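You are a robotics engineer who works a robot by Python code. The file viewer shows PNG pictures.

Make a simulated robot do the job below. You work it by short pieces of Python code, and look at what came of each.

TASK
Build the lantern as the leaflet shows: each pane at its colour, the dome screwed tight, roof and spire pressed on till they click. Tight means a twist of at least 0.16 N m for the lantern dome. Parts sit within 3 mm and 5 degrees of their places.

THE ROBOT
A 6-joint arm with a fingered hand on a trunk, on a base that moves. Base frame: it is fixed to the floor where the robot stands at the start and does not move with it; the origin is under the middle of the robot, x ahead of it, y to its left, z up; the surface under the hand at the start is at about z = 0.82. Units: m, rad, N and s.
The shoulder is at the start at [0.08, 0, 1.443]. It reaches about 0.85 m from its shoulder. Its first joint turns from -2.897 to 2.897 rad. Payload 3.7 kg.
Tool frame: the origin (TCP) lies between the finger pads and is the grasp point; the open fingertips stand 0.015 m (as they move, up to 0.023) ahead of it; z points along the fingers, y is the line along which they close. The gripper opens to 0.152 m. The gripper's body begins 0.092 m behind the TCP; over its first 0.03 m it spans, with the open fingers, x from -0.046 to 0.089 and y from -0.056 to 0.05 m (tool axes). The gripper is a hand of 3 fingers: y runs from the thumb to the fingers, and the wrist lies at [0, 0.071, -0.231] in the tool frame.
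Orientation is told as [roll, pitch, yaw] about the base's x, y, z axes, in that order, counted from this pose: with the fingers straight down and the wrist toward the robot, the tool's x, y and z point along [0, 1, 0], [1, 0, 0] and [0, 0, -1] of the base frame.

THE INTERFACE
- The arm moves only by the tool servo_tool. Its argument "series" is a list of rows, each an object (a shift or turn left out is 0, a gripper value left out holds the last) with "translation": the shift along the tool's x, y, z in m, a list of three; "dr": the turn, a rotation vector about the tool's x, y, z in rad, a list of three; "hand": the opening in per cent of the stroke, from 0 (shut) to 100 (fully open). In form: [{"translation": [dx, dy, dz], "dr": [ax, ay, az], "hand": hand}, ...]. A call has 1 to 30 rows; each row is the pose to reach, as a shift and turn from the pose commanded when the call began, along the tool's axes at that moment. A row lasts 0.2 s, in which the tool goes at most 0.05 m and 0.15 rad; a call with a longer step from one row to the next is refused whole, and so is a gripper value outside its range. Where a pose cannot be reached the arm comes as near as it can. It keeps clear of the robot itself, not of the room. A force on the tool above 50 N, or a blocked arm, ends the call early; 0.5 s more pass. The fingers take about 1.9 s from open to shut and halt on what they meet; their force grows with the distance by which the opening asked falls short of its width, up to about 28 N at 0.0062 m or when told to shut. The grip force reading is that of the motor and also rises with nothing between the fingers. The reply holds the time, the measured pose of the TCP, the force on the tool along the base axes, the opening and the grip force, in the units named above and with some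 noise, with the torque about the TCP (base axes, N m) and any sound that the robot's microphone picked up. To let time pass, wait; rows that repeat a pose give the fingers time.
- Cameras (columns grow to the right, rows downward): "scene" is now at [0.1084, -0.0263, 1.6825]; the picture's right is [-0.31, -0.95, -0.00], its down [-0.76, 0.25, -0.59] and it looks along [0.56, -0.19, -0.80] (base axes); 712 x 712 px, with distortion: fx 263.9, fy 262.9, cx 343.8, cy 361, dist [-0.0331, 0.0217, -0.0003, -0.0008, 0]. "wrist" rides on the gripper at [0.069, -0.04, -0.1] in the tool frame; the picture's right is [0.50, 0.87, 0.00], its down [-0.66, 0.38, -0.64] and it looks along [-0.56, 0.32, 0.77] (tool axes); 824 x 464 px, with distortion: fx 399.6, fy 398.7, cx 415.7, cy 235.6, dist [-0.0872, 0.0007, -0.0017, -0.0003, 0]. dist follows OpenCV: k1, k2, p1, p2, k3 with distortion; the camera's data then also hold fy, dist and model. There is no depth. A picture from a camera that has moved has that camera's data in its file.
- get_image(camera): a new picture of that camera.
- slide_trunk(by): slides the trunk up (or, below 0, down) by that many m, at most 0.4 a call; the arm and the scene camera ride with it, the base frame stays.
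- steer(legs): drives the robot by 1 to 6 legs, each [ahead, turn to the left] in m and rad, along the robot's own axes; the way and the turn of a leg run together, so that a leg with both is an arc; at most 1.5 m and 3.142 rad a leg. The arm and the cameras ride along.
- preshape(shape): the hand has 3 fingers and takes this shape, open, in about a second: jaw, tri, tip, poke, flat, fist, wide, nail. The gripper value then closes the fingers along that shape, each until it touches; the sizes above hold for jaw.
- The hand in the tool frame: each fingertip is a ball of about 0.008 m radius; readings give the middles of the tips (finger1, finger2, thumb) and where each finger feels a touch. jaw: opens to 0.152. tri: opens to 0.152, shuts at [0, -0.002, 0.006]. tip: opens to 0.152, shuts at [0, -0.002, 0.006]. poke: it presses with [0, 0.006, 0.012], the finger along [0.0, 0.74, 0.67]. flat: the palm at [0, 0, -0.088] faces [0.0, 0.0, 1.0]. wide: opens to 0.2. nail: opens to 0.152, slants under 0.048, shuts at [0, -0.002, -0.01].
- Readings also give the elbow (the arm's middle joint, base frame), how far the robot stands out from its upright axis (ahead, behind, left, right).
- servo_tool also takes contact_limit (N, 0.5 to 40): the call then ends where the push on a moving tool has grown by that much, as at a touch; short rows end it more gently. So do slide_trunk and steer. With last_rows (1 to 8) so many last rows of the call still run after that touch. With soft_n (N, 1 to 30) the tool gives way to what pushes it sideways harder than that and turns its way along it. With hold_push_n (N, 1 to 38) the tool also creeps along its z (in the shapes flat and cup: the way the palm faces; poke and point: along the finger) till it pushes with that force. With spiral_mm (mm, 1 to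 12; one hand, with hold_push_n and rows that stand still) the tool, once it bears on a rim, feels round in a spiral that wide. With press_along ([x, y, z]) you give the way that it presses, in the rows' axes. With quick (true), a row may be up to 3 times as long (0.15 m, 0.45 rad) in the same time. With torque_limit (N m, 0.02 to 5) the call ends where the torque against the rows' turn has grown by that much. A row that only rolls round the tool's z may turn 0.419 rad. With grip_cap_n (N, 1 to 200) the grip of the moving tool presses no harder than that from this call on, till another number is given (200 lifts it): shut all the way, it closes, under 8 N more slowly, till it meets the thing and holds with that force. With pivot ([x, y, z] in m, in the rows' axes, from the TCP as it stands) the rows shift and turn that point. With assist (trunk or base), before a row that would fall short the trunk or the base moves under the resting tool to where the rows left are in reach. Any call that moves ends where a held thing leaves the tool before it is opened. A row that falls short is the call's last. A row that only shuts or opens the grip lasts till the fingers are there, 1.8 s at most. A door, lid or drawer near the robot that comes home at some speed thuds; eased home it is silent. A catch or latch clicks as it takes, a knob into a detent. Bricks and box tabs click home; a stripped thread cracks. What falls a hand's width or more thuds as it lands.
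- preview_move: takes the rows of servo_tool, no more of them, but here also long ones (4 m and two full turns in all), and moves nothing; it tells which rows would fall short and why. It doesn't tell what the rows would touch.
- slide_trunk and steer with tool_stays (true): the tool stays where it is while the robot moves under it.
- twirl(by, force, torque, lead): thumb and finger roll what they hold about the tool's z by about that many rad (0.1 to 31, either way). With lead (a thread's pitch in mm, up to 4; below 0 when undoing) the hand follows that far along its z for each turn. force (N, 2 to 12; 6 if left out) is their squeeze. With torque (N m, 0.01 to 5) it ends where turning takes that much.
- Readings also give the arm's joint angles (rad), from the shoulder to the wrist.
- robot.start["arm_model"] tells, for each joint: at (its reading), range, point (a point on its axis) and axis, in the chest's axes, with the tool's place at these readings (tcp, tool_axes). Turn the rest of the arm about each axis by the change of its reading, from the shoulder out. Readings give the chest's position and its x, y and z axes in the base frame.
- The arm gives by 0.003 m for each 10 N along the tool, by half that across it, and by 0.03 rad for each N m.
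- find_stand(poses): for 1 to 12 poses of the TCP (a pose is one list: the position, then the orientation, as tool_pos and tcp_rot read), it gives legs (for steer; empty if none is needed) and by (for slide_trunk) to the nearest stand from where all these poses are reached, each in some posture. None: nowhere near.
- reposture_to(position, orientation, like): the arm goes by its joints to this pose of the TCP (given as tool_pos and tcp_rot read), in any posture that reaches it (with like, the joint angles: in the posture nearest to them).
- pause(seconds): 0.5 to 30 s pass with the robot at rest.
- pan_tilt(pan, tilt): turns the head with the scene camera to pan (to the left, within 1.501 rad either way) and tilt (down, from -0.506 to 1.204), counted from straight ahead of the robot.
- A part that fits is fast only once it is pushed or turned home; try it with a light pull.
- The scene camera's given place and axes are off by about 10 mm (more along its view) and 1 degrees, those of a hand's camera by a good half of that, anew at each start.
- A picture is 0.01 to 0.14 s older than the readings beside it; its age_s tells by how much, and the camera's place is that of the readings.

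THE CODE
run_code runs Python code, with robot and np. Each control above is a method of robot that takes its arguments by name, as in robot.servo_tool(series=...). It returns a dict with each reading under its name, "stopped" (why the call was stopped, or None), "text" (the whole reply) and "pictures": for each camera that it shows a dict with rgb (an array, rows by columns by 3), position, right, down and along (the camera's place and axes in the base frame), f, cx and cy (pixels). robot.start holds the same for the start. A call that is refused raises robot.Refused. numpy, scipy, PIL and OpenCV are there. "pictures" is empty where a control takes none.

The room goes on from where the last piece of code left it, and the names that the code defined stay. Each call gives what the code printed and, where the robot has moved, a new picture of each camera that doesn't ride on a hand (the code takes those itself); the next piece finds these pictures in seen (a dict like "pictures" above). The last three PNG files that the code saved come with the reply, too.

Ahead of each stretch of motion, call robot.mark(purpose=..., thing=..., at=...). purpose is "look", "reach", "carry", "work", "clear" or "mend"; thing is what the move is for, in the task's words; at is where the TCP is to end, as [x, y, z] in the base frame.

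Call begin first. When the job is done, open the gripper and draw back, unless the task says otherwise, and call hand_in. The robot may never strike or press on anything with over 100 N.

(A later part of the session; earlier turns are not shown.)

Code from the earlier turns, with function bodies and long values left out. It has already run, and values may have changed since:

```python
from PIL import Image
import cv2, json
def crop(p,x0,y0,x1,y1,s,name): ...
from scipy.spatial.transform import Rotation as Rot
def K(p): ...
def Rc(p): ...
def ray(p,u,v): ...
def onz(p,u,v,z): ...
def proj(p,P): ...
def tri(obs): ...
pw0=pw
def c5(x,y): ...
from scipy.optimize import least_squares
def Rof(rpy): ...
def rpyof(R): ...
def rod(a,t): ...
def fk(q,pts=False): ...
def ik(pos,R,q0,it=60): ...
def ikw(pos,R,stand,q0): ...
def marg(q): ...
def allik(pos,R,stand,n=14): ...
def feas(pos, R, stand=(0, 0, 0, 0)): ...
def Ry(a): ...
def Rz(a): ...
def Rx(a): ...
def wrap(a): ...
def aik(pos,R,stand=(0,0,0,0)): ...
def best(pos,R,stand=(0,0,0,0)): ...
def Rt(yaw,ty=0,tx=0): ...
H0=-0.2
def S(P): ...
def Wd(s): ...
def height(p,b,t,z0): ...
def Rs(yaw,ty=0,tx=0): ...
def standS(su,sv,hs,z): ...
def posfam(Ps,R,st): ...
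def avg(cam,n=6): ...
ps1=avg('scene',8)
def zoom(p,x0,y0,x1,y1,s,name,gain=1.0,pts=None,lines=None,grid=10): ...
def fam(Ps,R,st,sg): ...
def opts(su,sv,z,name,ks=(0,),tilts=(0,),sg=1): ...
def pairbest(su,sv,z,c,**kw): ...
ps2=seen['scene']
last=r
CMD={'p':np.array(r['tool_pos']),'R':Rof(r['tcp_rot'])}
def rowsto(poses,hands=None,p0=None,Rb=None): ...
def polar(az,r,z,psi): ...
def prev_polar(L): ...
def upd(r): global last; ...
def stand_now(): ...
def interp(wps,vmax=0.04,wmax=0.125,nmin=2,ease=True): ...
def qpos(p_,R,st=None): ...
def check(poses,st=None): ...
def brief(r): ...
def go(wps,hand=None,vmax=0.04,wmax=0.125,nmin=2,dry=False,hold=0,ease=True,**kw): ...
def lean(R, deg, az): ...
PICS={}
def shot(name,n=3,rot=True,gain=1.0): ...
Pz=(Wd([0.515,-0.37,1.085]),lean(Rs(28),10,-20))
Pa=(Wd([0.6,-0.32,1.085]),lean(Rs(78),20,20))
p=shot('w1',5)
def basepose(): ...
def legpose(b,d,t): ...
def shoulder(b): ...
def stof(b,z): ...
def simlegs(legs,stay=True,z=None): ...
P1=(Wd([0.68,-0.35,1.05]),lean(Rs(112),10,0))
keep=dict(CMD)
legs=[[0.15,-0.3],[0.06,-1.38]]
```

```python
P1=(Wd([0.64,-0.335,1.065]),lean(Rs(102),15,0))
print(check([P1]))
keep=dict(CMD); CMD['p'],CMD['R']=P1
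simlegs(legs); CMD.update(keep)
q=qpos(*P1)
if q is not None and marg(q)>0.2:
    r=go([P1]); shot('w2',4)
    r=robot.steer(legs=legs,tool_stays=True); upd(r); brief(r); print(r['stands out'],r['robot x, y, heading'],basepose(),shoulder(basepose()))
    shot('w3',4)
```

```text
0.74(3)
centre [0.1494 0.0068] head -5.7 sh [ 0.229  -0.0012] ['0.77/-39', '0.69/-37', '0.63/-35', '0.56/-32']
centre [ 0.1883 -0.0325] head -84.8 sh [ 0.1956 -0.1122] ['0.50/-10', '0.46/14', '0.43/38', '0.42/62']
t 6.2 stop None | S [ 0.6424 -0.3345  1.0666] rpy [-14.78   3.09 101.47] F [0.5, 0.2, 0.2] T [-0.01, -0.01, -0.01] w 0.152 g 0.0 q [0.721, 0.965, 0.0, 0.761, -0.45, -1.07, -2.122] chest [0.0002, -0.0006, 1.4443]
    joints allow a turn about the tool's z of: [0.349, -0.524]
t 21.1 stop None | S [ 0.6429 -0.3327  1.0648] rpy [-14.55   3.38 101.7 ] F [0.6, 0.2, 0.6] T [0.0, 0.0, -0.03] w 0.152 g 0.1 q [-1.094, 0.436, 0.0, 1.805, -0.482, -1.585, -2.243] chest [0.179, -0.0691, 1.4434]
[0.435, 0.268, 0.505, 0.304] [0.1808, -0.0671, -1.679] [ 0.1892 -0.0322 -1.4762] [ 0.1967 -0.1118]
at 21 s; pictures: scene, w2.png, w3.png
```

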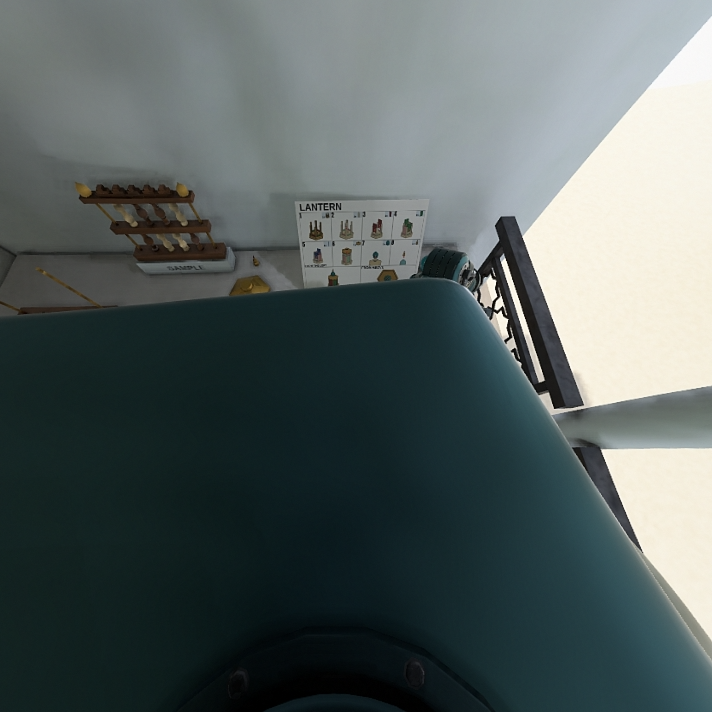

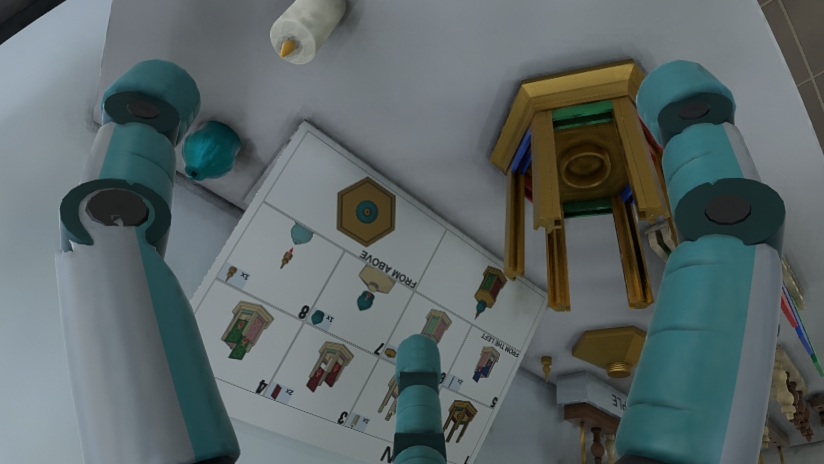

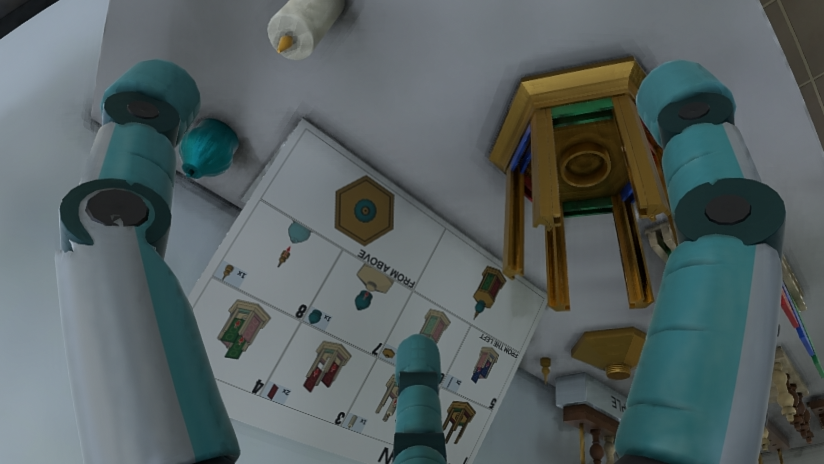

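```python
ps3=avg('scene',4)
zoom(PICS['w1'],460,0,680,230,5,'a.png',1.7,grid=20)
zoom(PICS['w3'],480,45,690,320,4.5,'b.png',1.7,grid=20)
zoom(PICS['w3'],170,0,420,260,4.5,'c.png',1.5,grid=20)
```

```text
at 21 s; pictures: a.png, b.png, c.png
```

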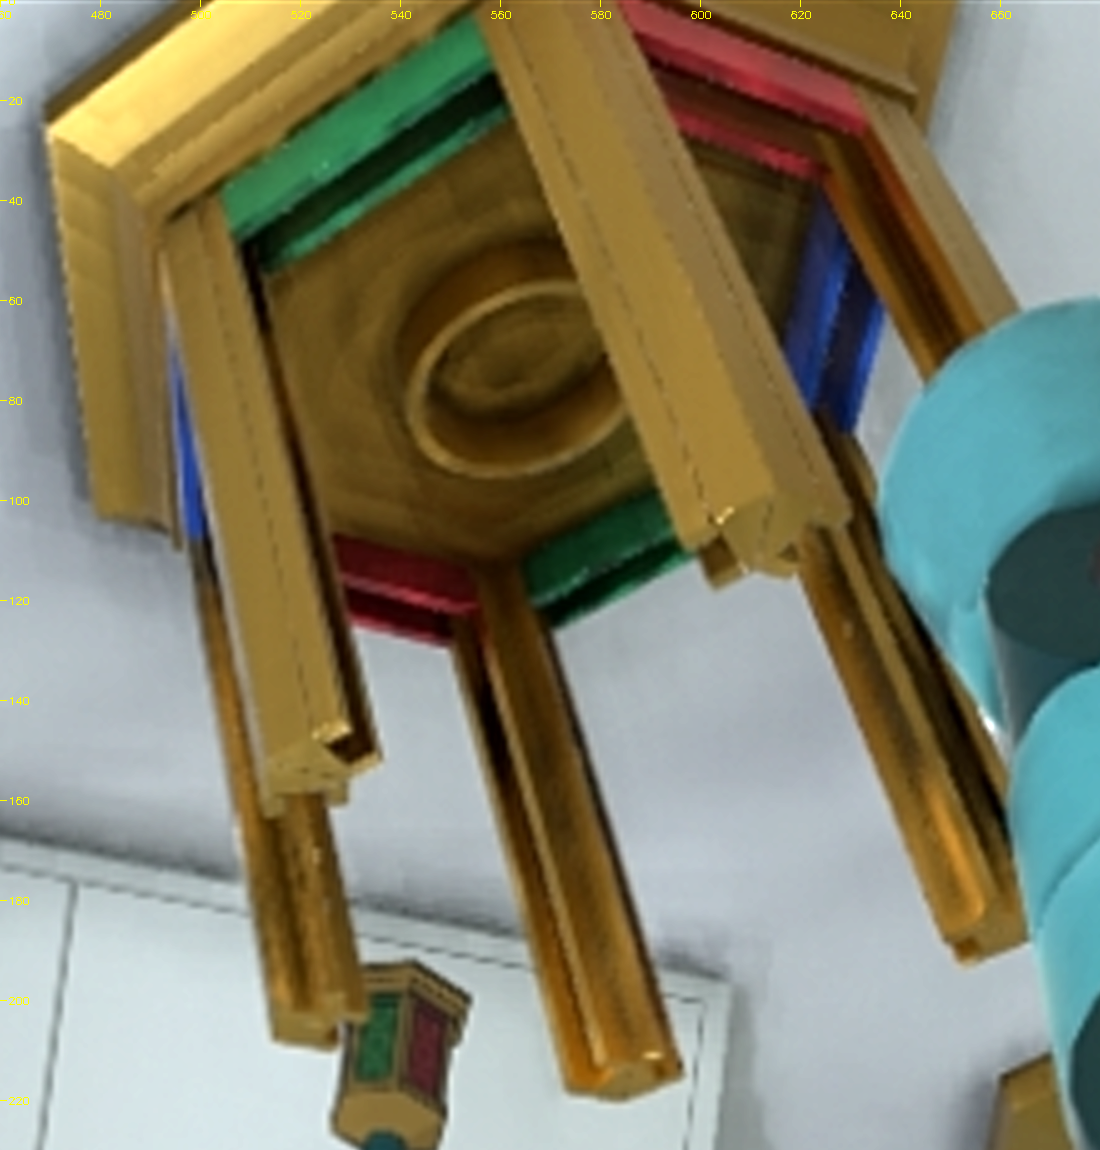

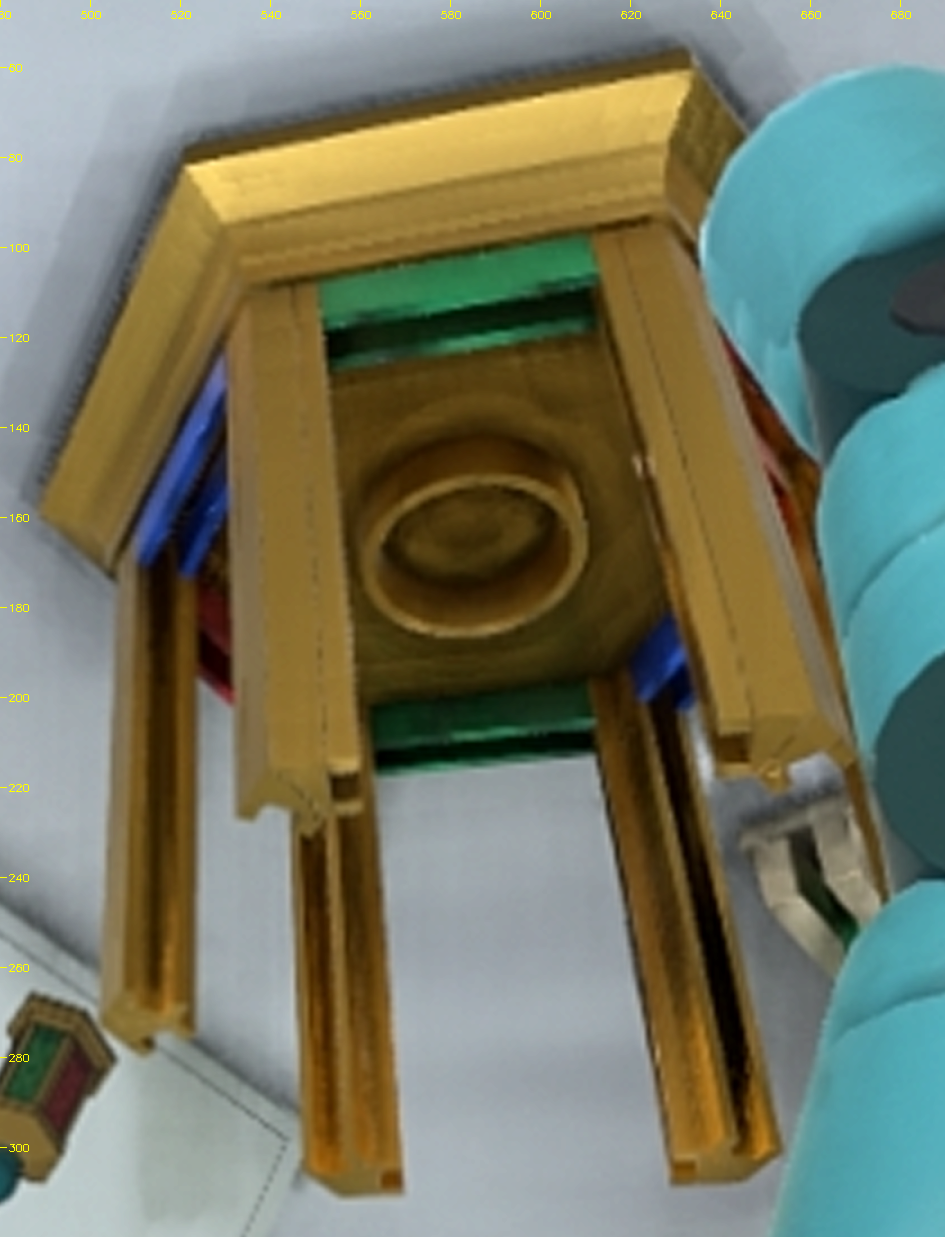

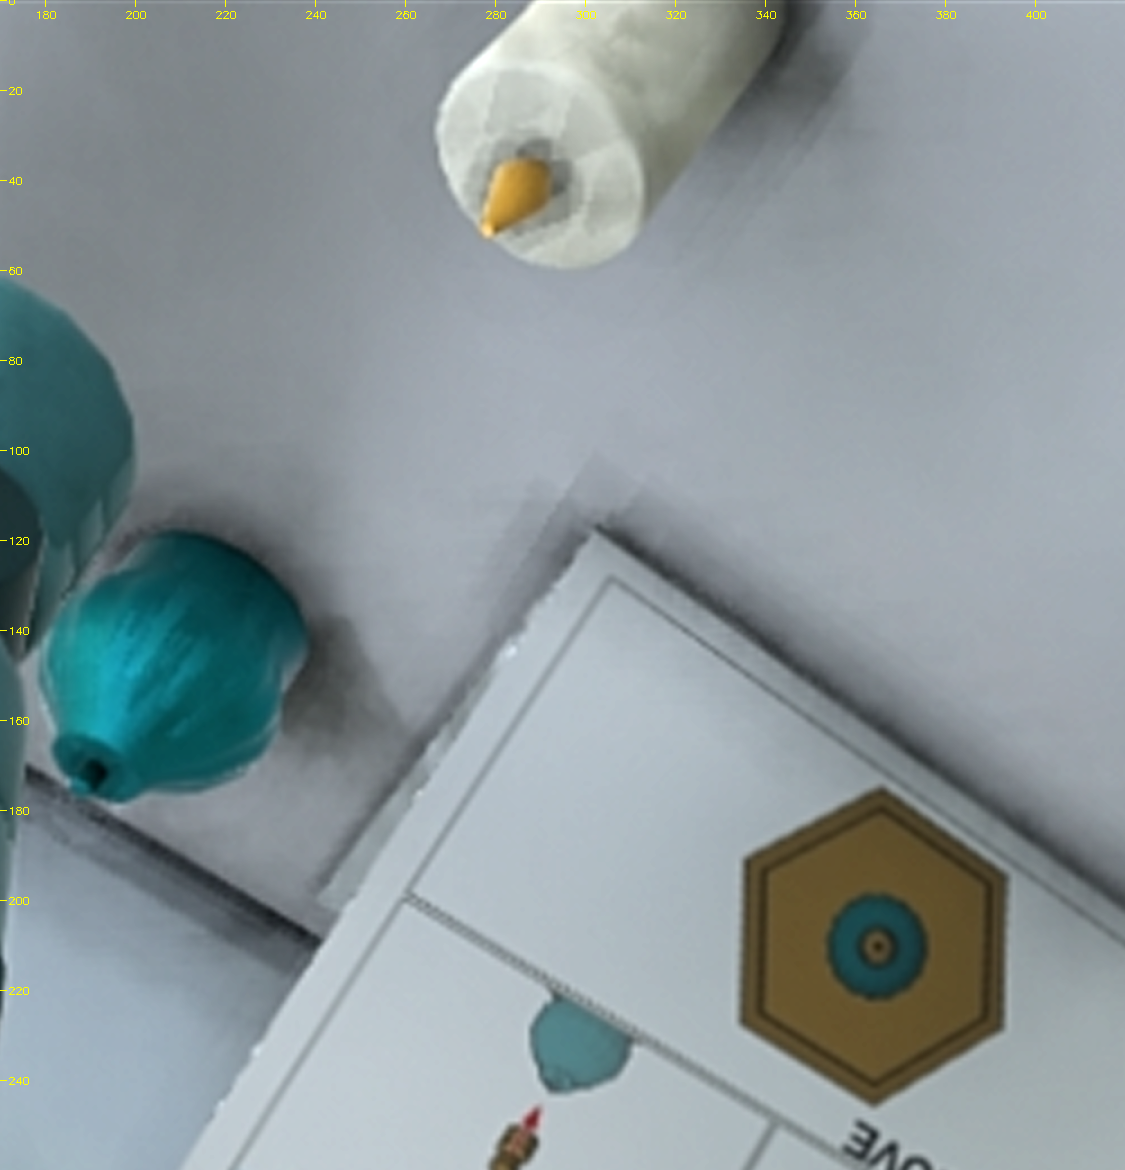

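```python
zoom(PICS['w1'],220,15,440,240,5,'a.png',1.5,grid=20)
zoom(PICS['w0'],440,140,680,380,4.5,'b.png',1.5,grid=20)
zoom(PICS['w1'],270,170,670,410,3,'c.png',1.7,grid=20)
```

```text
at 21 s; pictures: a.png, b.png, c.png
```

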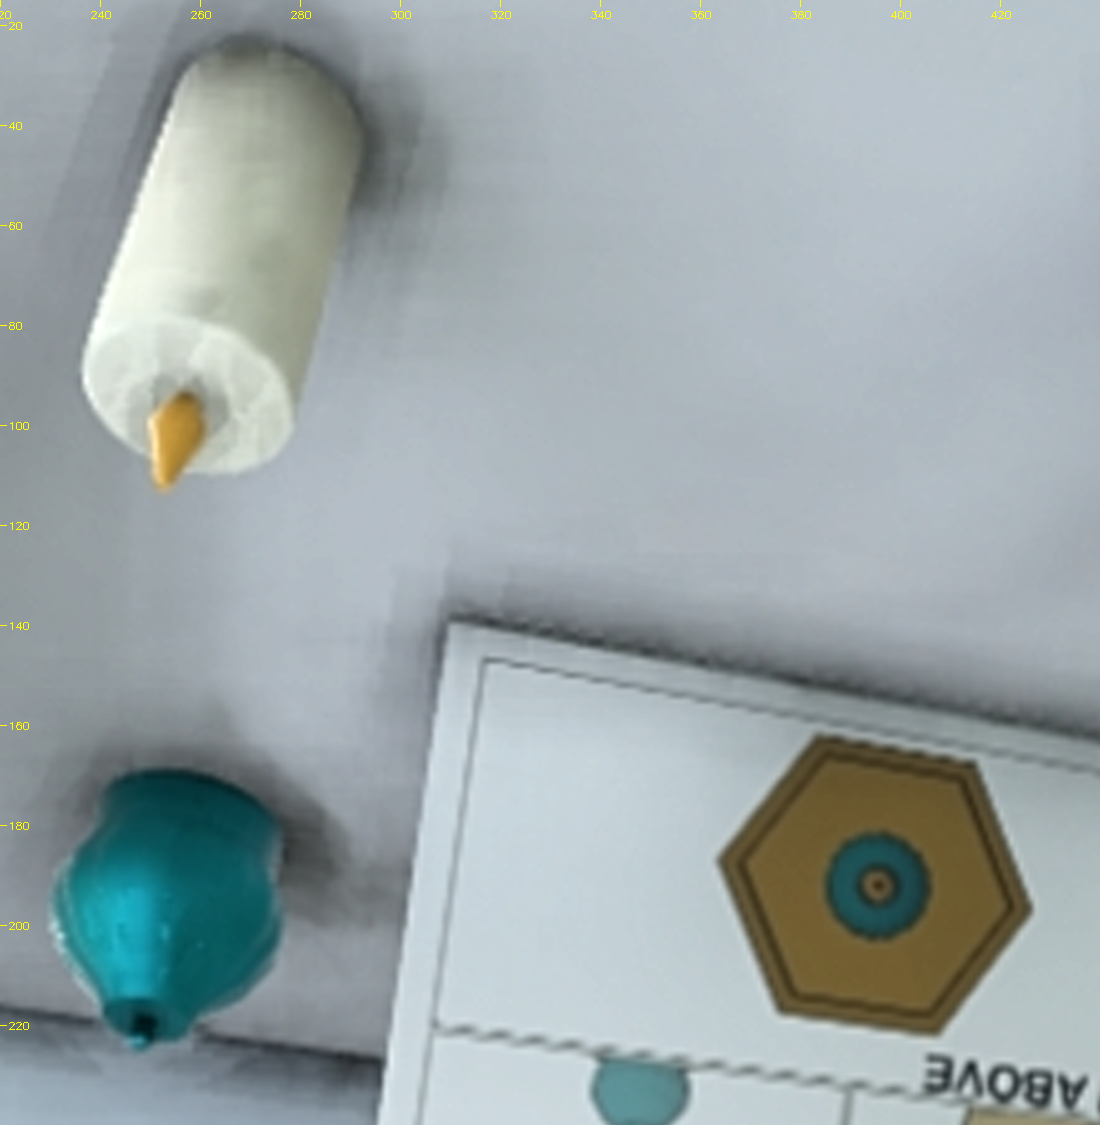

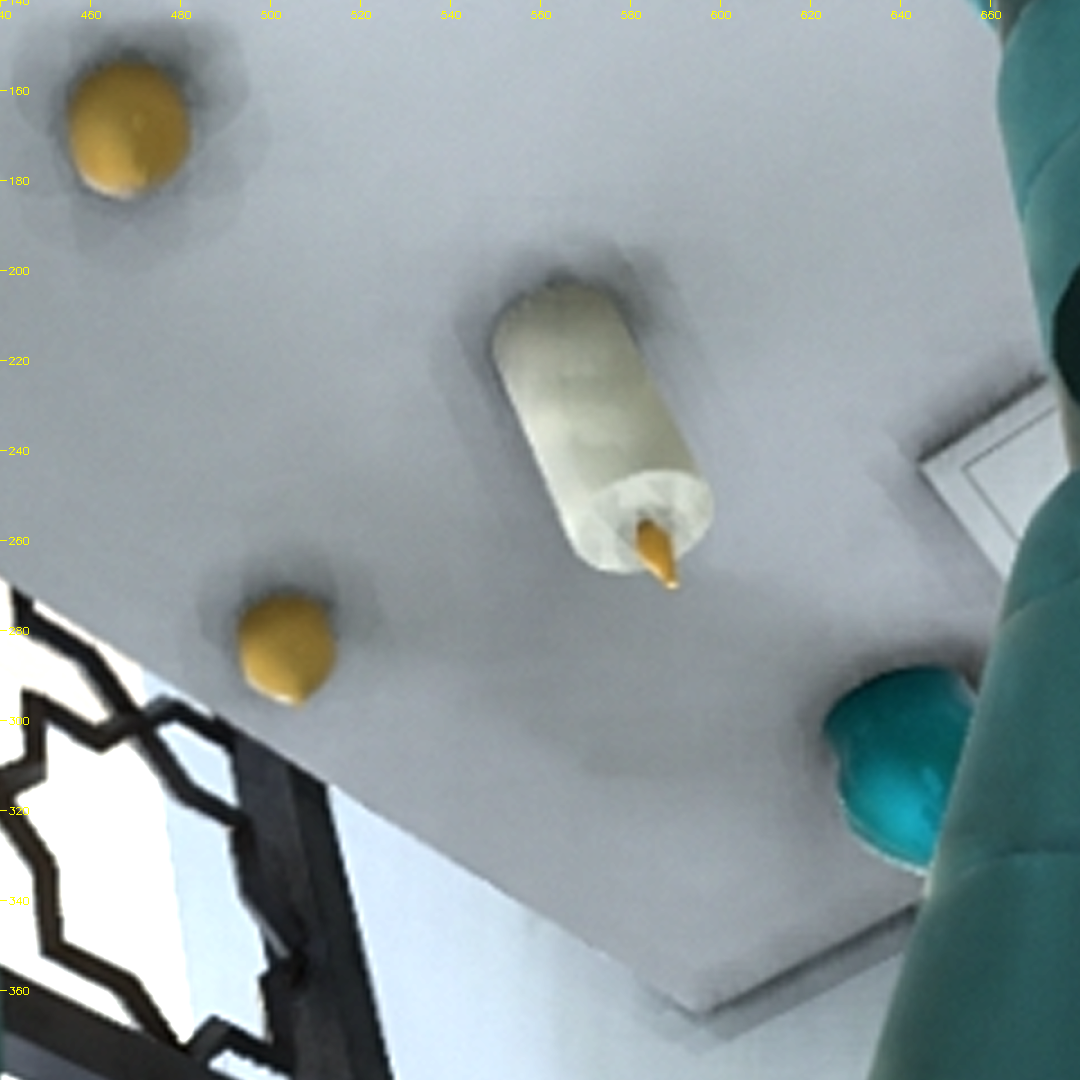

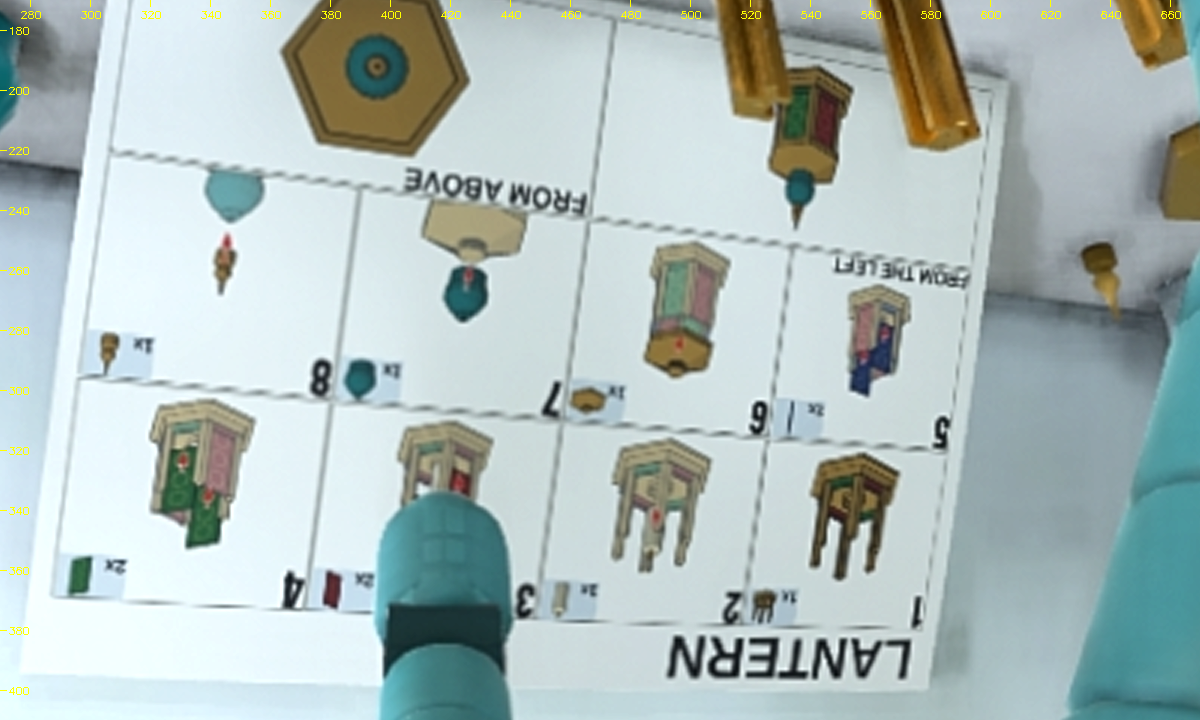

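```python
PICS['s1']=ps1;PICS['s2']=ps2;PICS['s3']=ps3
def Z(x0,y0,s): return lambda X,Y:(x0+X/s,y0+Y/s)
a1=Z(220,15,5);a0=Z(440,140,4.5);c3=Z(170,0,4.5);c1=Z(270,170,3);l1=Z(460,0,5);l3=Z(480,45,4.5)
OBS={
 'flame':{'w1':a1(164,489),'w0':a0(673,586),'w3':c3(487,234)},
 'ctop':{'w1':a1(188,394),'w0':a0(641,521),'w3':c3(540,164)},
 'lfin':{'w1':a1(485,659),'w0':a0(962,470),'w3':c3(611,577)},
 'lfout':{'w1':a1(449,622),'w0':a0(921,467),'w3':c3(595,528),'s1':(400.5,330.6)},
 'lfc':{'w1':a1(878,885),'w3':c3(878,945),'s1':(376.4,322.9)},
 'dometop':{'w1':a1(146,1021),'w3':c3(96,772),'s1':(410,303.2)},
 'lfmid':{'w1':a1(434,1026),'w3':c3(406,896)},
 'lfLin':{'w1':l1(700,1003),'w3':l3(288,1139)},
 'cup':{'w1':l1(522,378),'w3':l3(476,556)},
 'baseR':{'w1':l1(47,127),'w3':l3(185,165)},
 'lfTL':{'w1':c1(929,690),'s1':(295.7,266)},
 'lfTR':{'w1':c1(22,678),'s1':(402.5,258.5)},
 'spiretip':{'w1':c1(1117,318),'s1':(257.8,312.3)},
}
# dense matches on the leaflet between w1 and w2/w3
def leafmatch(a,b,H,poly,n=60):
    ga=cv2.cvtColor(PICS[a]['rgb'],cv2.COLOR_RGB2GRAY); gb=cv2.cvtColor(PICS[b]['rgb'],cv2.COLOR_RGB2GRAY)
    m=np.zeros_like(ga); cv2.fillPoly(m,[np.array(poly,np.int32)],255)
    f=cv2.goodFeaturesToTrack(ga,n,0.05,10,mask=m)[:,0]
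    return f
def campose(name,x,dn=None):
    p=PICS[name]; d=x[0:6] if name[0]!='s' else x[6:12]
    R=Rc(p); t=np.array(p['position'])+R@d[:3]; R=R@Rot.from_rotvec(d[3:]).as_matrix()
    if dn is not None:
        c=p.get('tp',t); Rn=Rot.from_rotvec(dn[3:]).as_matrix(); t=c+Rn@(t-c)+dn[:3]; R=Rn@R
    return t,R
def pj(p,t,R,X):
    q=(np.atleast_2d(X)-t)@R; x=q[:,0]/q[:,2];y=q[:,1]/q[:,2]; k1,k2,p1,p2,k3=p['dist']; r2=x*x+y*y; f=1+k1*r2+k2*r2*r2
    return np.c_[p['f']*(x*f+2*p1*x*y+p2*(r2+2*x*x))+p['cx'],p['fy']*(y*f+p1*(r2+2*y*y)+2*p2*x*y)+p['cy']]
CAL=np.zeros(12)
def BA(OBS,verbose=True):
    names=sorted({n for o in OBS.values() for n in o}); pts=list(OBS)
    X0=[tri([(PICS[n],*uv) for n,uv in OBS[k].items()])[0] for k in pts]
    x0=np.r_[CAL,np.zeros(6*len(names)),np.ravel(X0)]
    def res(x):
        out=[x[0:3]/0.004,x[3:6]/0.007,x[6:9]/0.008,x[9:12]/0.012]
        cp={}
        for i,n in enumerate(names):
            dn=x[12+6*i:18+6*i]; out+=[dn[:3]/0.0007,dn[3:]/0.002]; cp[n]=campose(n,x,dn)
        X=x[12+6*len(names):].reshape(-1,3)
        for j,k in enumerate(pts):
            for n,uv in OBS[k].items(): out.append((pj(PICS[n],*cp[n],X[j])[0]-uv)/0.5)
        return np.concatenate(out)
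    s=least_squares(res,x0,loss='soft_l1',x_scale=0.003); x=s.x
    C=np.linalg.inv(s.jac.T@s.jac); sd=np.sqrt(np.diag(C))
    print('cal',x[:12],'\nsd',sd[:12],'cost',s.cost)
    X=x[12+6*len(names):].reshape(-1,3)
    if verbose:
        for j,k in enumerate(pts):
            print(k,S(X[j]),sd[12+6*len(names):].reshape(-1,3)[j],{n:np.round(pj(PICS[n],*campose(n,x,x[12+6*names.index(n):18+6*names.index(n)]),X[j])[0]-uv,1).tolist() for n,uv in OBS[k].items()})
    return x[:12],dict(zip(pts,X))
CAL,PTS=BA(OBS)
```

```text
cal [ 0.0004  0.0009 -0.0085 -0.0006 -0.0005  0.0034  0.005   0.0031 -0.0028
 -0.0131  0.0126 -0.0035] 
sd [0.0025 0.0034 0.0032 0.005  0.0049 0.0049 0.009  0.008  0.0082 0.0076
 0.008  0.0068] cost 5.352205701269488
flame [ 0.7327 -0.4057  0.9195] [0.0046 0.0036 0.0078] {'w1': [-0.1, -0.0], 'w0': [0.1, -0.1], 'w3': [0.0, 0.0]}
ctop [ 0.7333 -0.4064  0.8971] [0.0045 0.0035 0.0081] {'w1': [-0.2, -0.1], 'w0': [0.1, 0.0], 'w3': [0.1, 0.1]}
lfin [ 0.8523 -0.3533  0.8359] [0.0071 0.0032 0.0093] {'w1': [-0.2, -0.1], 'w0': [0.2, 0.0], 'w3': [0.1, 0.0]}
lfout [ 0.8489 -0.3621  0.8297] [0.0069 0.0033 0.0094] {'w1': [0.2, -0.1], 'w0': [-0.2, 0.1], 'w3': [-0.1, 0.1], 's1': [0.0, -0.2]}
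lfc [ 0.87   -0.2541  0.8676] [0.0068 0.0024 0.008 ] {'w1': [-0.2, -0.1], 'w3': [0.1, 0.1], 's1': [-0.1, -0.0]}
dometop [ 0.9555 -0.4225  0.8846] [0.0111 0.0056 0.0099] {'w1': [0.2, 0.2], 'w3': [-0.1, -0.2], 's1': [-0.0, 0.2]}
lfmid [ 0.8995 -0.3521  0.9076] [0.0102 0.0037 0.0092] {'w1': [0.0, 0.0], 'w3': [-0.0, -0.0]}
lfLin [0.8458 0.0399 0.8375] [0.0101 0.0078 0.0098] {'w1': [0.0, 0.0], 'w3': [-0.0, -0.0]}
cup [ 0.6639 -0.1579  0.8665] [0.0035 0.003  0.0074] {'w1': [0.1, 0.2], 'w3': [-0.0, -0.2]}
baseR [ 0.6678 -0.2434  0.8276] [0.0032 0.0019 0.0082] {'w1': [-0.1, -0.1], 'w3': [0.0, 0.1]}
lfTL [0.992  0.0555 1.0861] [0.0085 0.0049 0.0056] {'w1': [0.0, -0.0], 's1': [0.0, -0.1]}
lfTR [ 0.9929 -0.3587  1.0896] [0.0085 0.0042 0.0054] {'w1': [0.1, -0.0], 's1': [0.2, -0.1]}
spiretip [0.9884 0.2495 0.8691] [0.0097 0.0072 0.0082] {'w1': [-0.1, 0.1], 's1': [-0.0, 0.3]}
at 21 s; pictures: none, as the robot has not moved
```

```python
Pc=(Wd([0.733,-0.406,1.005]),Rs(125))
print(check([Pc]))
robot.mark(purpose='reach',thing='candle',at=Wd([0.733,-0.406,0.888]).tolist())
r=go([Pc],hand=50)
print(r['fingertips'])
p=shot('w4',4)
```

```text
0.47(6)
t 22.6 stop None | S [ 0.7346 -0.4033  1.0058] rpy [ -0.06  -0.06 124.85] F [-0.5, 0.7, 0.2] T [0.02, -0.03, -0.03] w 0.0838 g 6.1 q [-1.033, 0.887, 0.0, 0.747, -0.379, -1.04, -2.529] chest [0.1786, -0.0689, 1.4434]
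    joints allow a turn about the tool's z of: [0.349, -0.349]
[[0.0422, 0.0244, 0.0064], [-0.0419, 0.0241, 0.0065], [-0.0003, -0.0518, 0.0075]]
at 23 s; pictures: scene, w4.png
```

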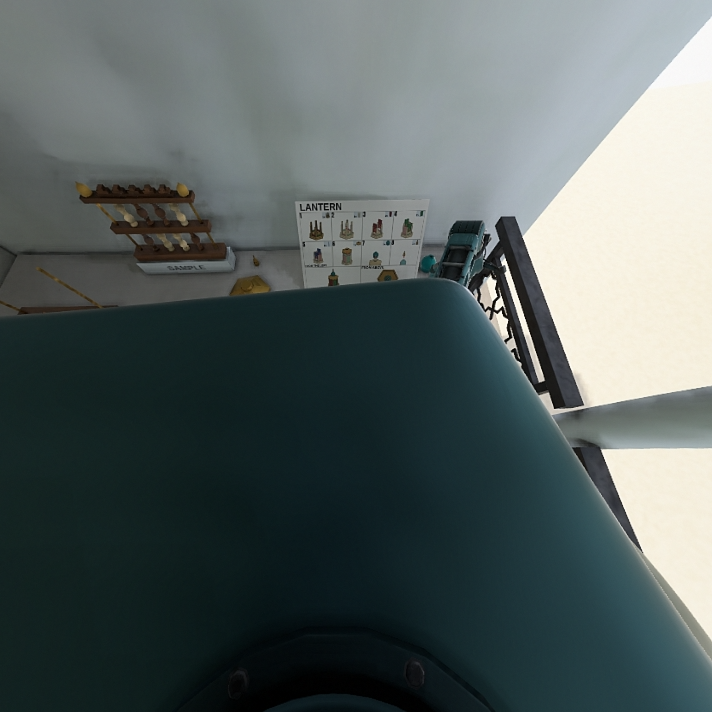

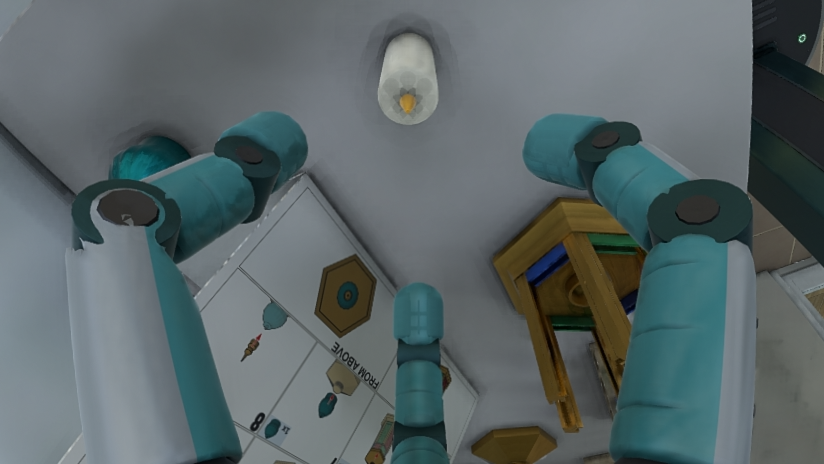

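```python
r=robot.get_image(camera='wrist'); print(r['text'])
zoom(PICS['w4'],220,20,460,350,3.5,'a.png',1.5,grid=20)
zoom(PICS['w4'],430,180,660,464,4,'b.png',1.7,grid=20)
zoom(PICS['w4'],700,0,824,300,3,'c.png',2.2,grid=20)
```

```text
taken
at 23 s; pictures: a.png, b.png, c.png
```

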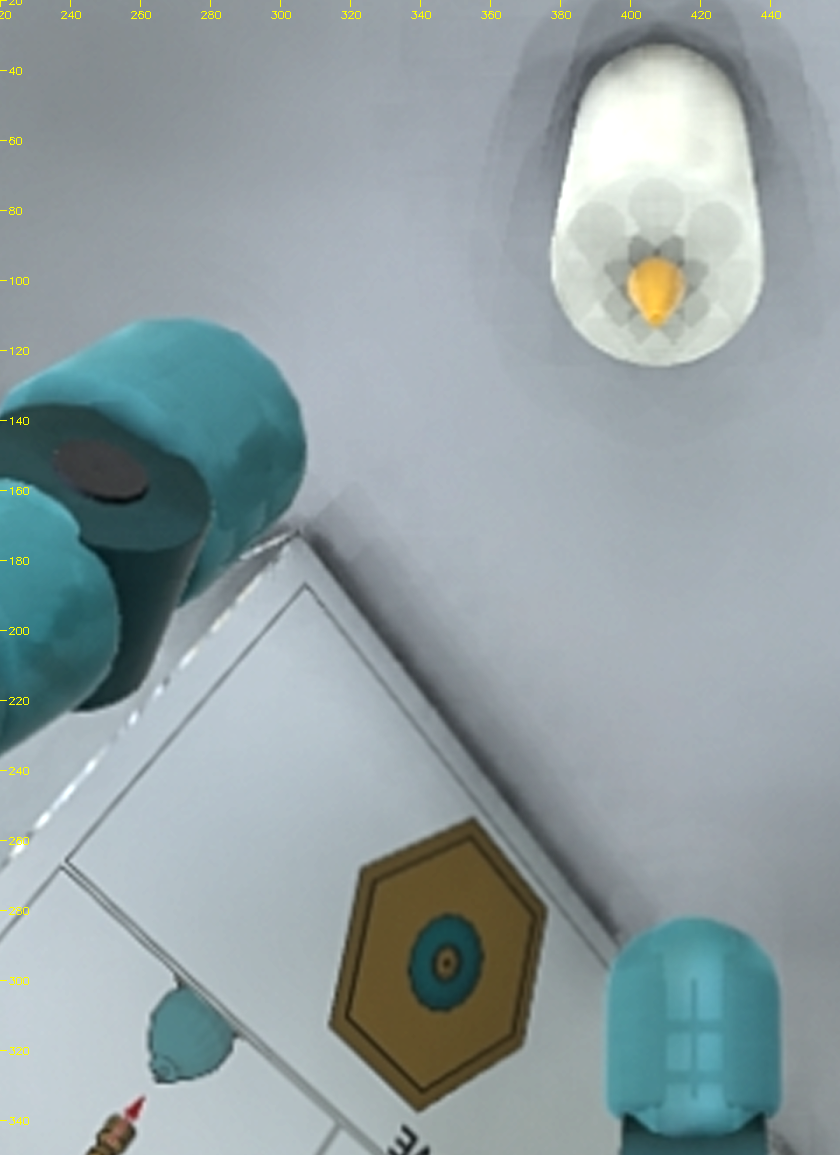

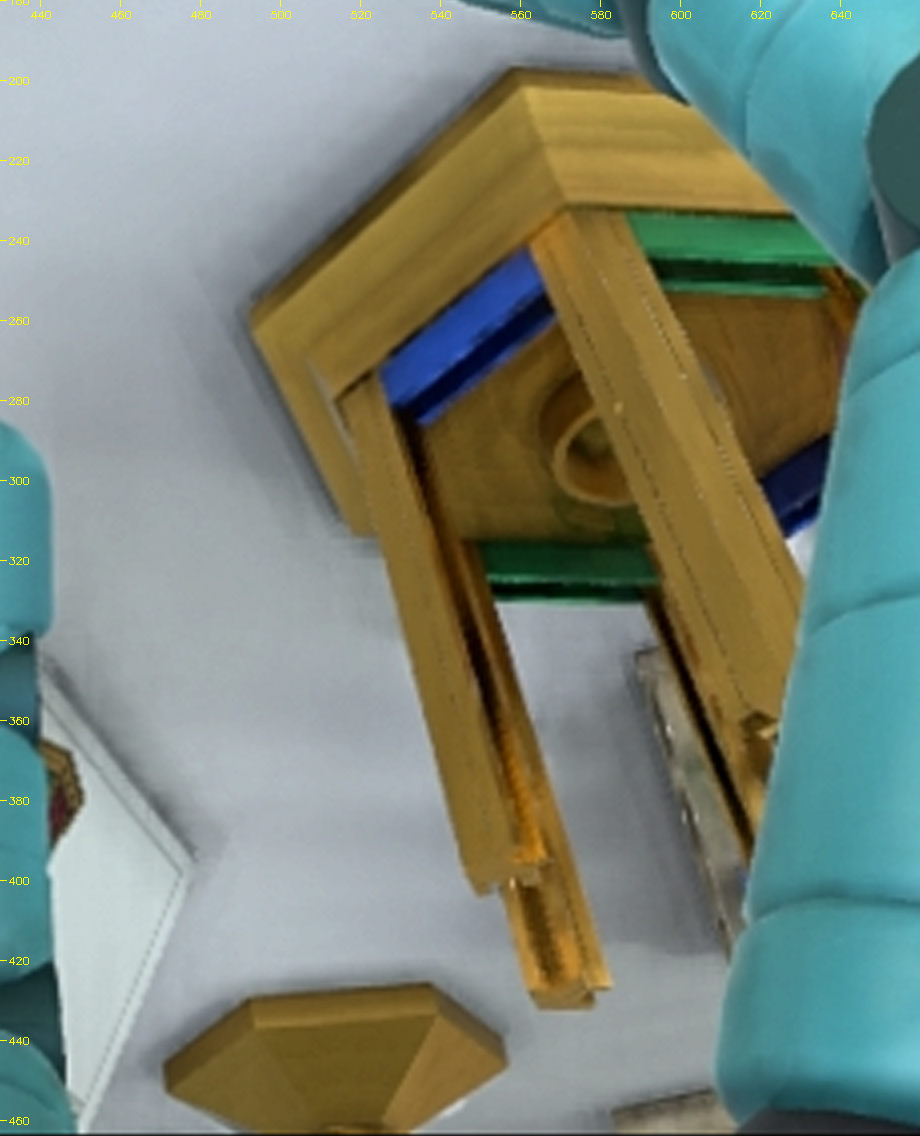

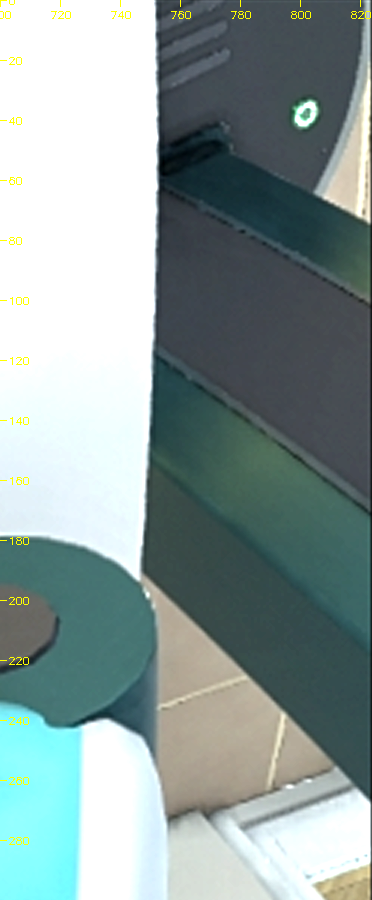

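```python
a4=Z(220,20,3.5);b4=Z(430,180,4)
OBS['flame']['w4']=a4(657,322);OBS['ctop']['w4']=a4(657,272);OBS['lfin']['w4']=a4(306,585);OBS['lfout']['w4']=a4(296,535);OBS['lfc']['w4']=a4(446,962);OBS['lfmid']['w4']=a4(64,864);OBS['lfLin']['w4']=b4(184,872);OBS['baseR']['w4']=b4(523,88)
OBS['baseBR']={'w4':b4(253,323),'w3':l3(41,514),'w1':l1(97,514)}
CAL,PTS=BA(OBS)
for n in ('w0','w1','w2','w3','w4'):
    p=PICS[n]; print(n,p['tR'].T@(p['position']-p['tp']),Rot.from_matrix(p['tR'].T@Rc(p)).as_rotvec())
```

```text
cal [-0.0007 -0.     -0.0076 -0.0002  0.0011  0.0037  0.0046  0.0038 -0.0054
 -0.0123  0.0105 -0.0039] 
sd [0.0018 0.0028 0.0024 0.0039 0.0042 0.0041 0.0085 0.0083 0.0088 0.0077
 0.0074 0.0063] cost 13.57502013694903
flame [ 0.7368 -0.407   0.9142] [0.0013 0.0016 0.0036] {'w1': [-0.2, -0.4], 'w0': [-0.0, -0.1], 'w3': [-0.1, -0.2], 'w4': [-0.1, 1.0]}
ctop [ 0.7369 -0.4073  0.8925] [0.0013 0.0016 0.0036] {'w1': [0.0, -0.0], 'w0': [0.3, 0.2], 'w3': [0.1, 0.5], 'w4': [0.1, -0.8]}
lfin [ 0.8575 -0.3534  0.8303] [0.002  0.0017 0.0041] {'w1': [-0.1, -0.1], 'w0': [0.2, 0.0], 'w3': [0.0, 0.1], 'w4': [0.0, -0.1]}
lfout [ 0.8561 -0.3624  0.8221] [0.002  0.0017 0.0041] {'w1': [0.2, -0.2], 'w0': [-0.2, -0.1], 'w3': [-0.4, 0.2], 's1': [-0.1, -0.1], 'w4': [0.1, 0.1]}
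lfc [ 0.8752 -0.253   0.8628] [0.0023 0.0017 0.0039] {'w1': [-0.1, 0.0], 'w3': [-0.0, 0.2], 's1': [-0.1, 0.0], 'w4': [0.1, -0.1]}
dometop [ 0.9636 -0.4237  0.8788] [0.0069 0.0033 0.0061] {'w1': [0.2, 0.2], 'w3': [-0.1, -0.2], 's1': [-0.0, 0.1]}
lfmid [ 0.9019 -0.3524  0.9053] [0.0024 0.002  0.0039] {'w1': [-0.1, 0.3], 'w3': [0.2, 0.0], 'w4': [0.0, -0.1]}
lfLin [0.8495 0.0438 0.8333] [0.0038 0.0034 0.0044] {'w1': [0.1, 0.1], 'w3': [-0.1, 0.0], 'w4': [0.1, -0.1]}
cup [ 0.6651 -0.1573  0.8638] [0.0023 0.0023 0.0046] {'w1': [0.1, 0.2], 'w3': [-0.0, -0.3]}
baseR [ 0.6679 -0.2442  0.8272] [0.0012 0.0013 0.0037] {'w1': [-0.3, 0.1], 'w3': [0.5, 0.1], 'w4': [-0.1, -0.1]}
lfTL [0.9966 0.0588 1.0845] [0.0063 0.0038 0.004 ] {'w1': [0.0, -0.0], 's1': [0.1, -0.1]}
lfTR [ 0.9985 -0.359   1.0874] [0.0066 0.003  0.004 ] {'w1': [0.1, -0.0], 's1': [0.3, -0.2]}
spiretip [0.9925 0.2546 0.866 ] [0.0078 0.0058 0.0057] {'w1': [-0.1, 0.1], 's1': [-0.1, 0.4]}
baseBR [ 0.7455 -0.1977  0.8258] [0.0017 0.0015 0.0038] {'w4': [-0.1, 1.9], 'w3': [-0.1, -0.3], 'w1': [-0.0, -0.3]}
w0 [ 0.0699 -0.0393 -0.0985] [-0.6335 -0.3672  1.0036]
w1 [ 0.069  -0.0384 -0.0984] [-0.6311 -0.3659  1.0018]
w2 [ 0.0707 -0.0396 -0.0971] [-0.6353 -0.3655  1.0031]
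w3 [ 0.0682 -0.0379 -0.0976] [-0.6341 -0.3661  1.0051]
w4 [ 0.0703 -0.0398 -0.0993] [-0.6342 -0.3669  1.0018]
at 23 s; pictures: none, as the robot has not moved
```

```python
r=robot.slide_trunk(by=-0.09); upd(r); brief(r)
p=shot('w5',4)
def CP(name): return campose(name,CAL)
def PJ(name,Xs): return pj(PICS[name],*CP(name),np.array([Wd(x) for x in np.atleast_2d(Xs)]))
def RAY(name,u,v):
    p=PICS[name];t,R=CP(name);x=cv2.undistortPointsIter(np.array([[[u,v]]],float),K(p),np.array(p['dist'],float),None,None,(3,100,1e-9))[0,0]
    d=R@np.array([x[0],x[1],1.]);return S(t),S(d/np.linalg.norm(d))
def ONZ(name,u,v,z):
    o,d=RAY(name,u,v);return o+d*(z-o[2])/d[2]
def circ(c,rad,n=32): a=np.linspace(0,2*np.pi,n+1);return np.c_[c[0]+rad*np.cos(a),c[1]+rad*np.sin(a),np.full(n+1,c[2])]
def poly(name,Xs): U=PJ(name,Xs);return [(U[i],U[i+1]) for i in range(len(U)-1)]
zoom(p,300,60,540,340,4,'a.png',1.3,lines=poly('w5',circ([0.7369,-0.4073,0.8925],0.015))+poly('w5',circ([0.7369,-0.4073,0.82],0.015)),pts=PJ('w5',[0.7368,-0.407,0.9142]),grid=20)
```

```text
t 24.4 stop None | S [ 0.7343 -0.4043  0.9159] rpy [ -0.17  -0.06 124.85] F [-0.1, -1.4, -0.3] T [-0.04, 0.01, -0.02] w 0.0757 g 0.2 q [-1.033, 0.883, 0.0, 0.75, -0.377, -1.038, -2.527] chest [0.179, -0.0681, 1.3536]
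at 24 s; pictures: scene, w5.png, a.png
```

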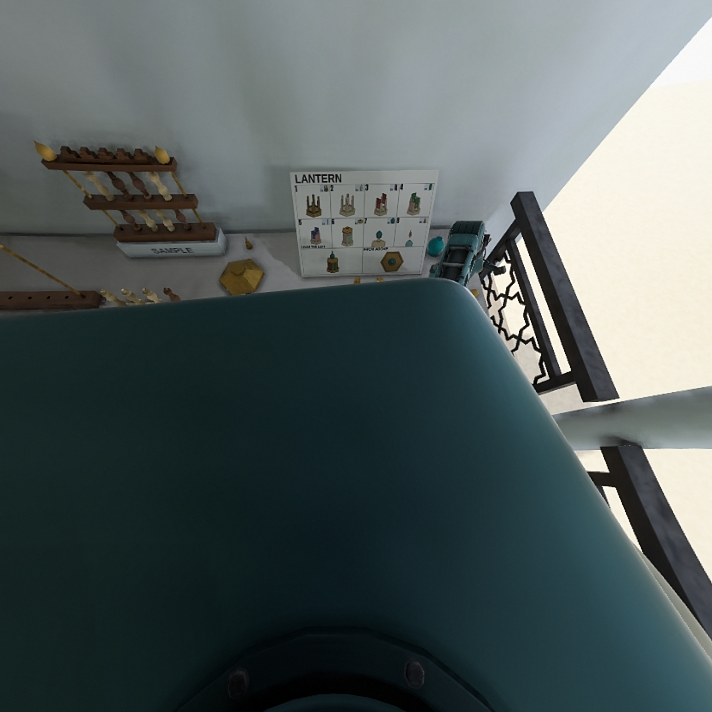

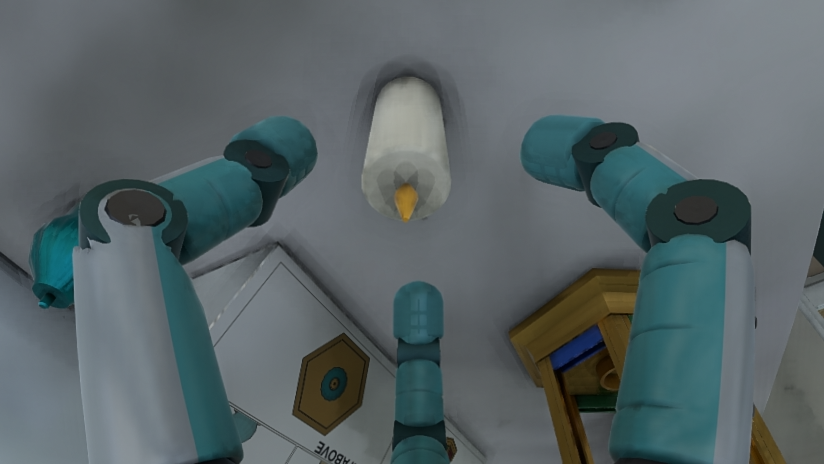

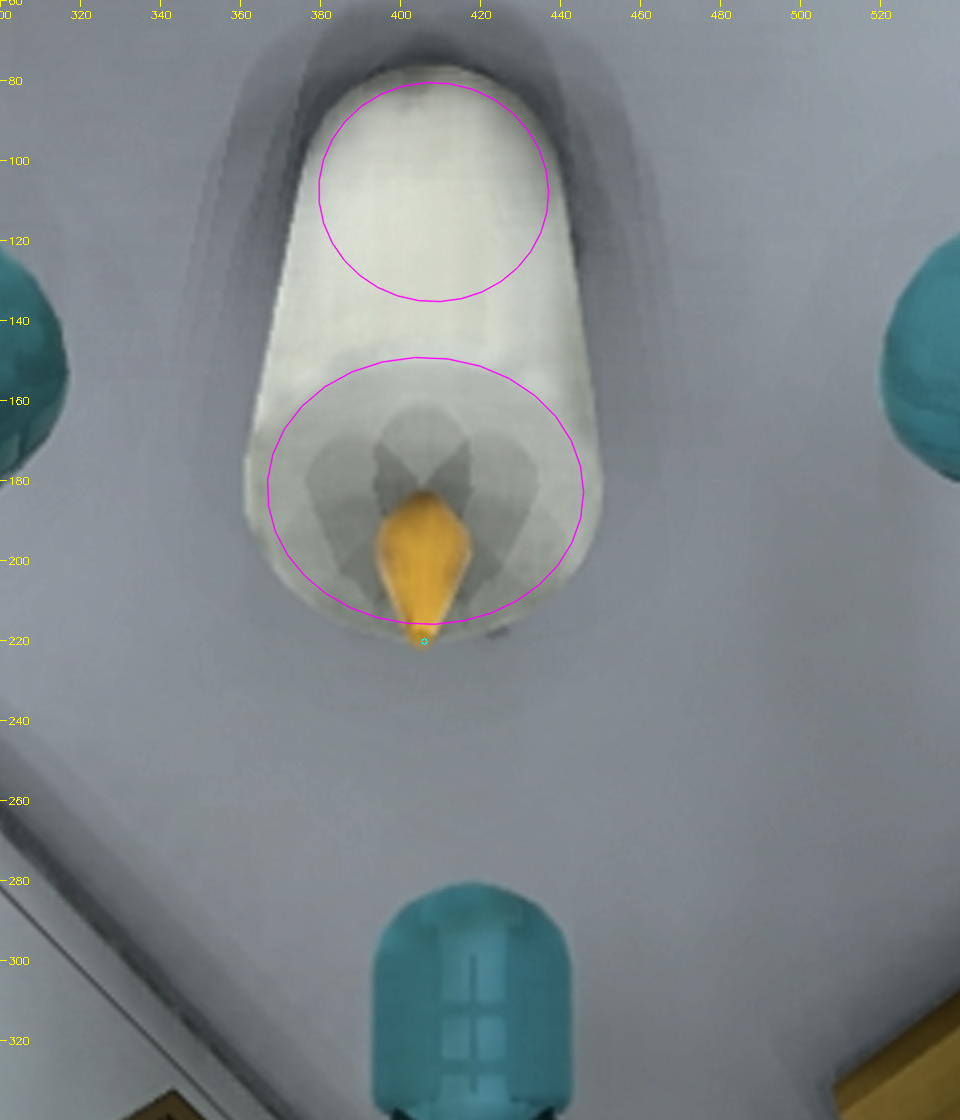

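```python
a5=Z(300,60,4)
OBS['flame']['w5']=a5(424,643);OBS['ctop']['w5']=a5(424,490)
print(last['fingertips'])
CT0=np.mean([PICS[n]['tR'].T@(PICS[n]['position']-PICS[n]['tp']) for n in ('w0','w1','w2','w3','w4','w5')],0)
RCT0=Rot.from_matrix([PICS[n]['tR'].T@Rc(PICS[n]) for n in ('w0','w1','w2','w3','w4','w5')]).mean().as_matrix()
print(CT0,RCT0.T)
def camtool(x=None):
    x=CAL if x is None else x
    return CT0+RCT0@x[:3],RCT0@Rot.from_rotvec(x[3:6]).as_matrix()
def PJT(X,x=None): return pj(pw0,*camtool(x),X)
def sph(c,rad,t,n=24):
    d=np.array(c)-t;L=np.linalg.norm(d);d/=L;a=np.cross(d,[0,0,1.]);a/=np.linalg.norm(a);b=np.cross(d,a);th=np.linspace(0,2*np.pi,n+1)
    return np.array(c)+rad*L/np.sqrt(L*L-rad*rad)*(np.outer(np.cos(th),a)+np.outer(np.sin(th),b))
def pl(U): return [(U[i],U[i+1]) for i in range(len(U)-1)]
L=[]
for c in PICS['w5']['tips']: L+=pl(PJT(sph(c,0.008,camtool()[0])))
zoom(PICS['w5'],210,100,650,370,3,'a.png',1.5,lines=L,pts=PJT(PICS['w5']['tips']),grid=20)
L=[]
for c in PICS['w3']['tips']: L+=pl(PJT(sph(c,0.008,camtool()[0])))
zoom(PICS['w3'],80,40,760,400,2,'b.png',1.5,lines=L,pts=PJT(PICS['w3']['tips']),grid=20)
```

```text
[[0.0399, 0.0232, 0.006], [-0.0399, 0.0234, 0.0064], [0.0005, -0.0467, 0.0062]]
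[ 0.0695 -0.0391 -0.0984] [[ 0.4995  0.8663 -0.0001]
 [-0.6628  0.382  -0.644 ]
 [-0.5579  0.3217  0.765 ]]
at 24 s; pictures: a.png, b.png
```

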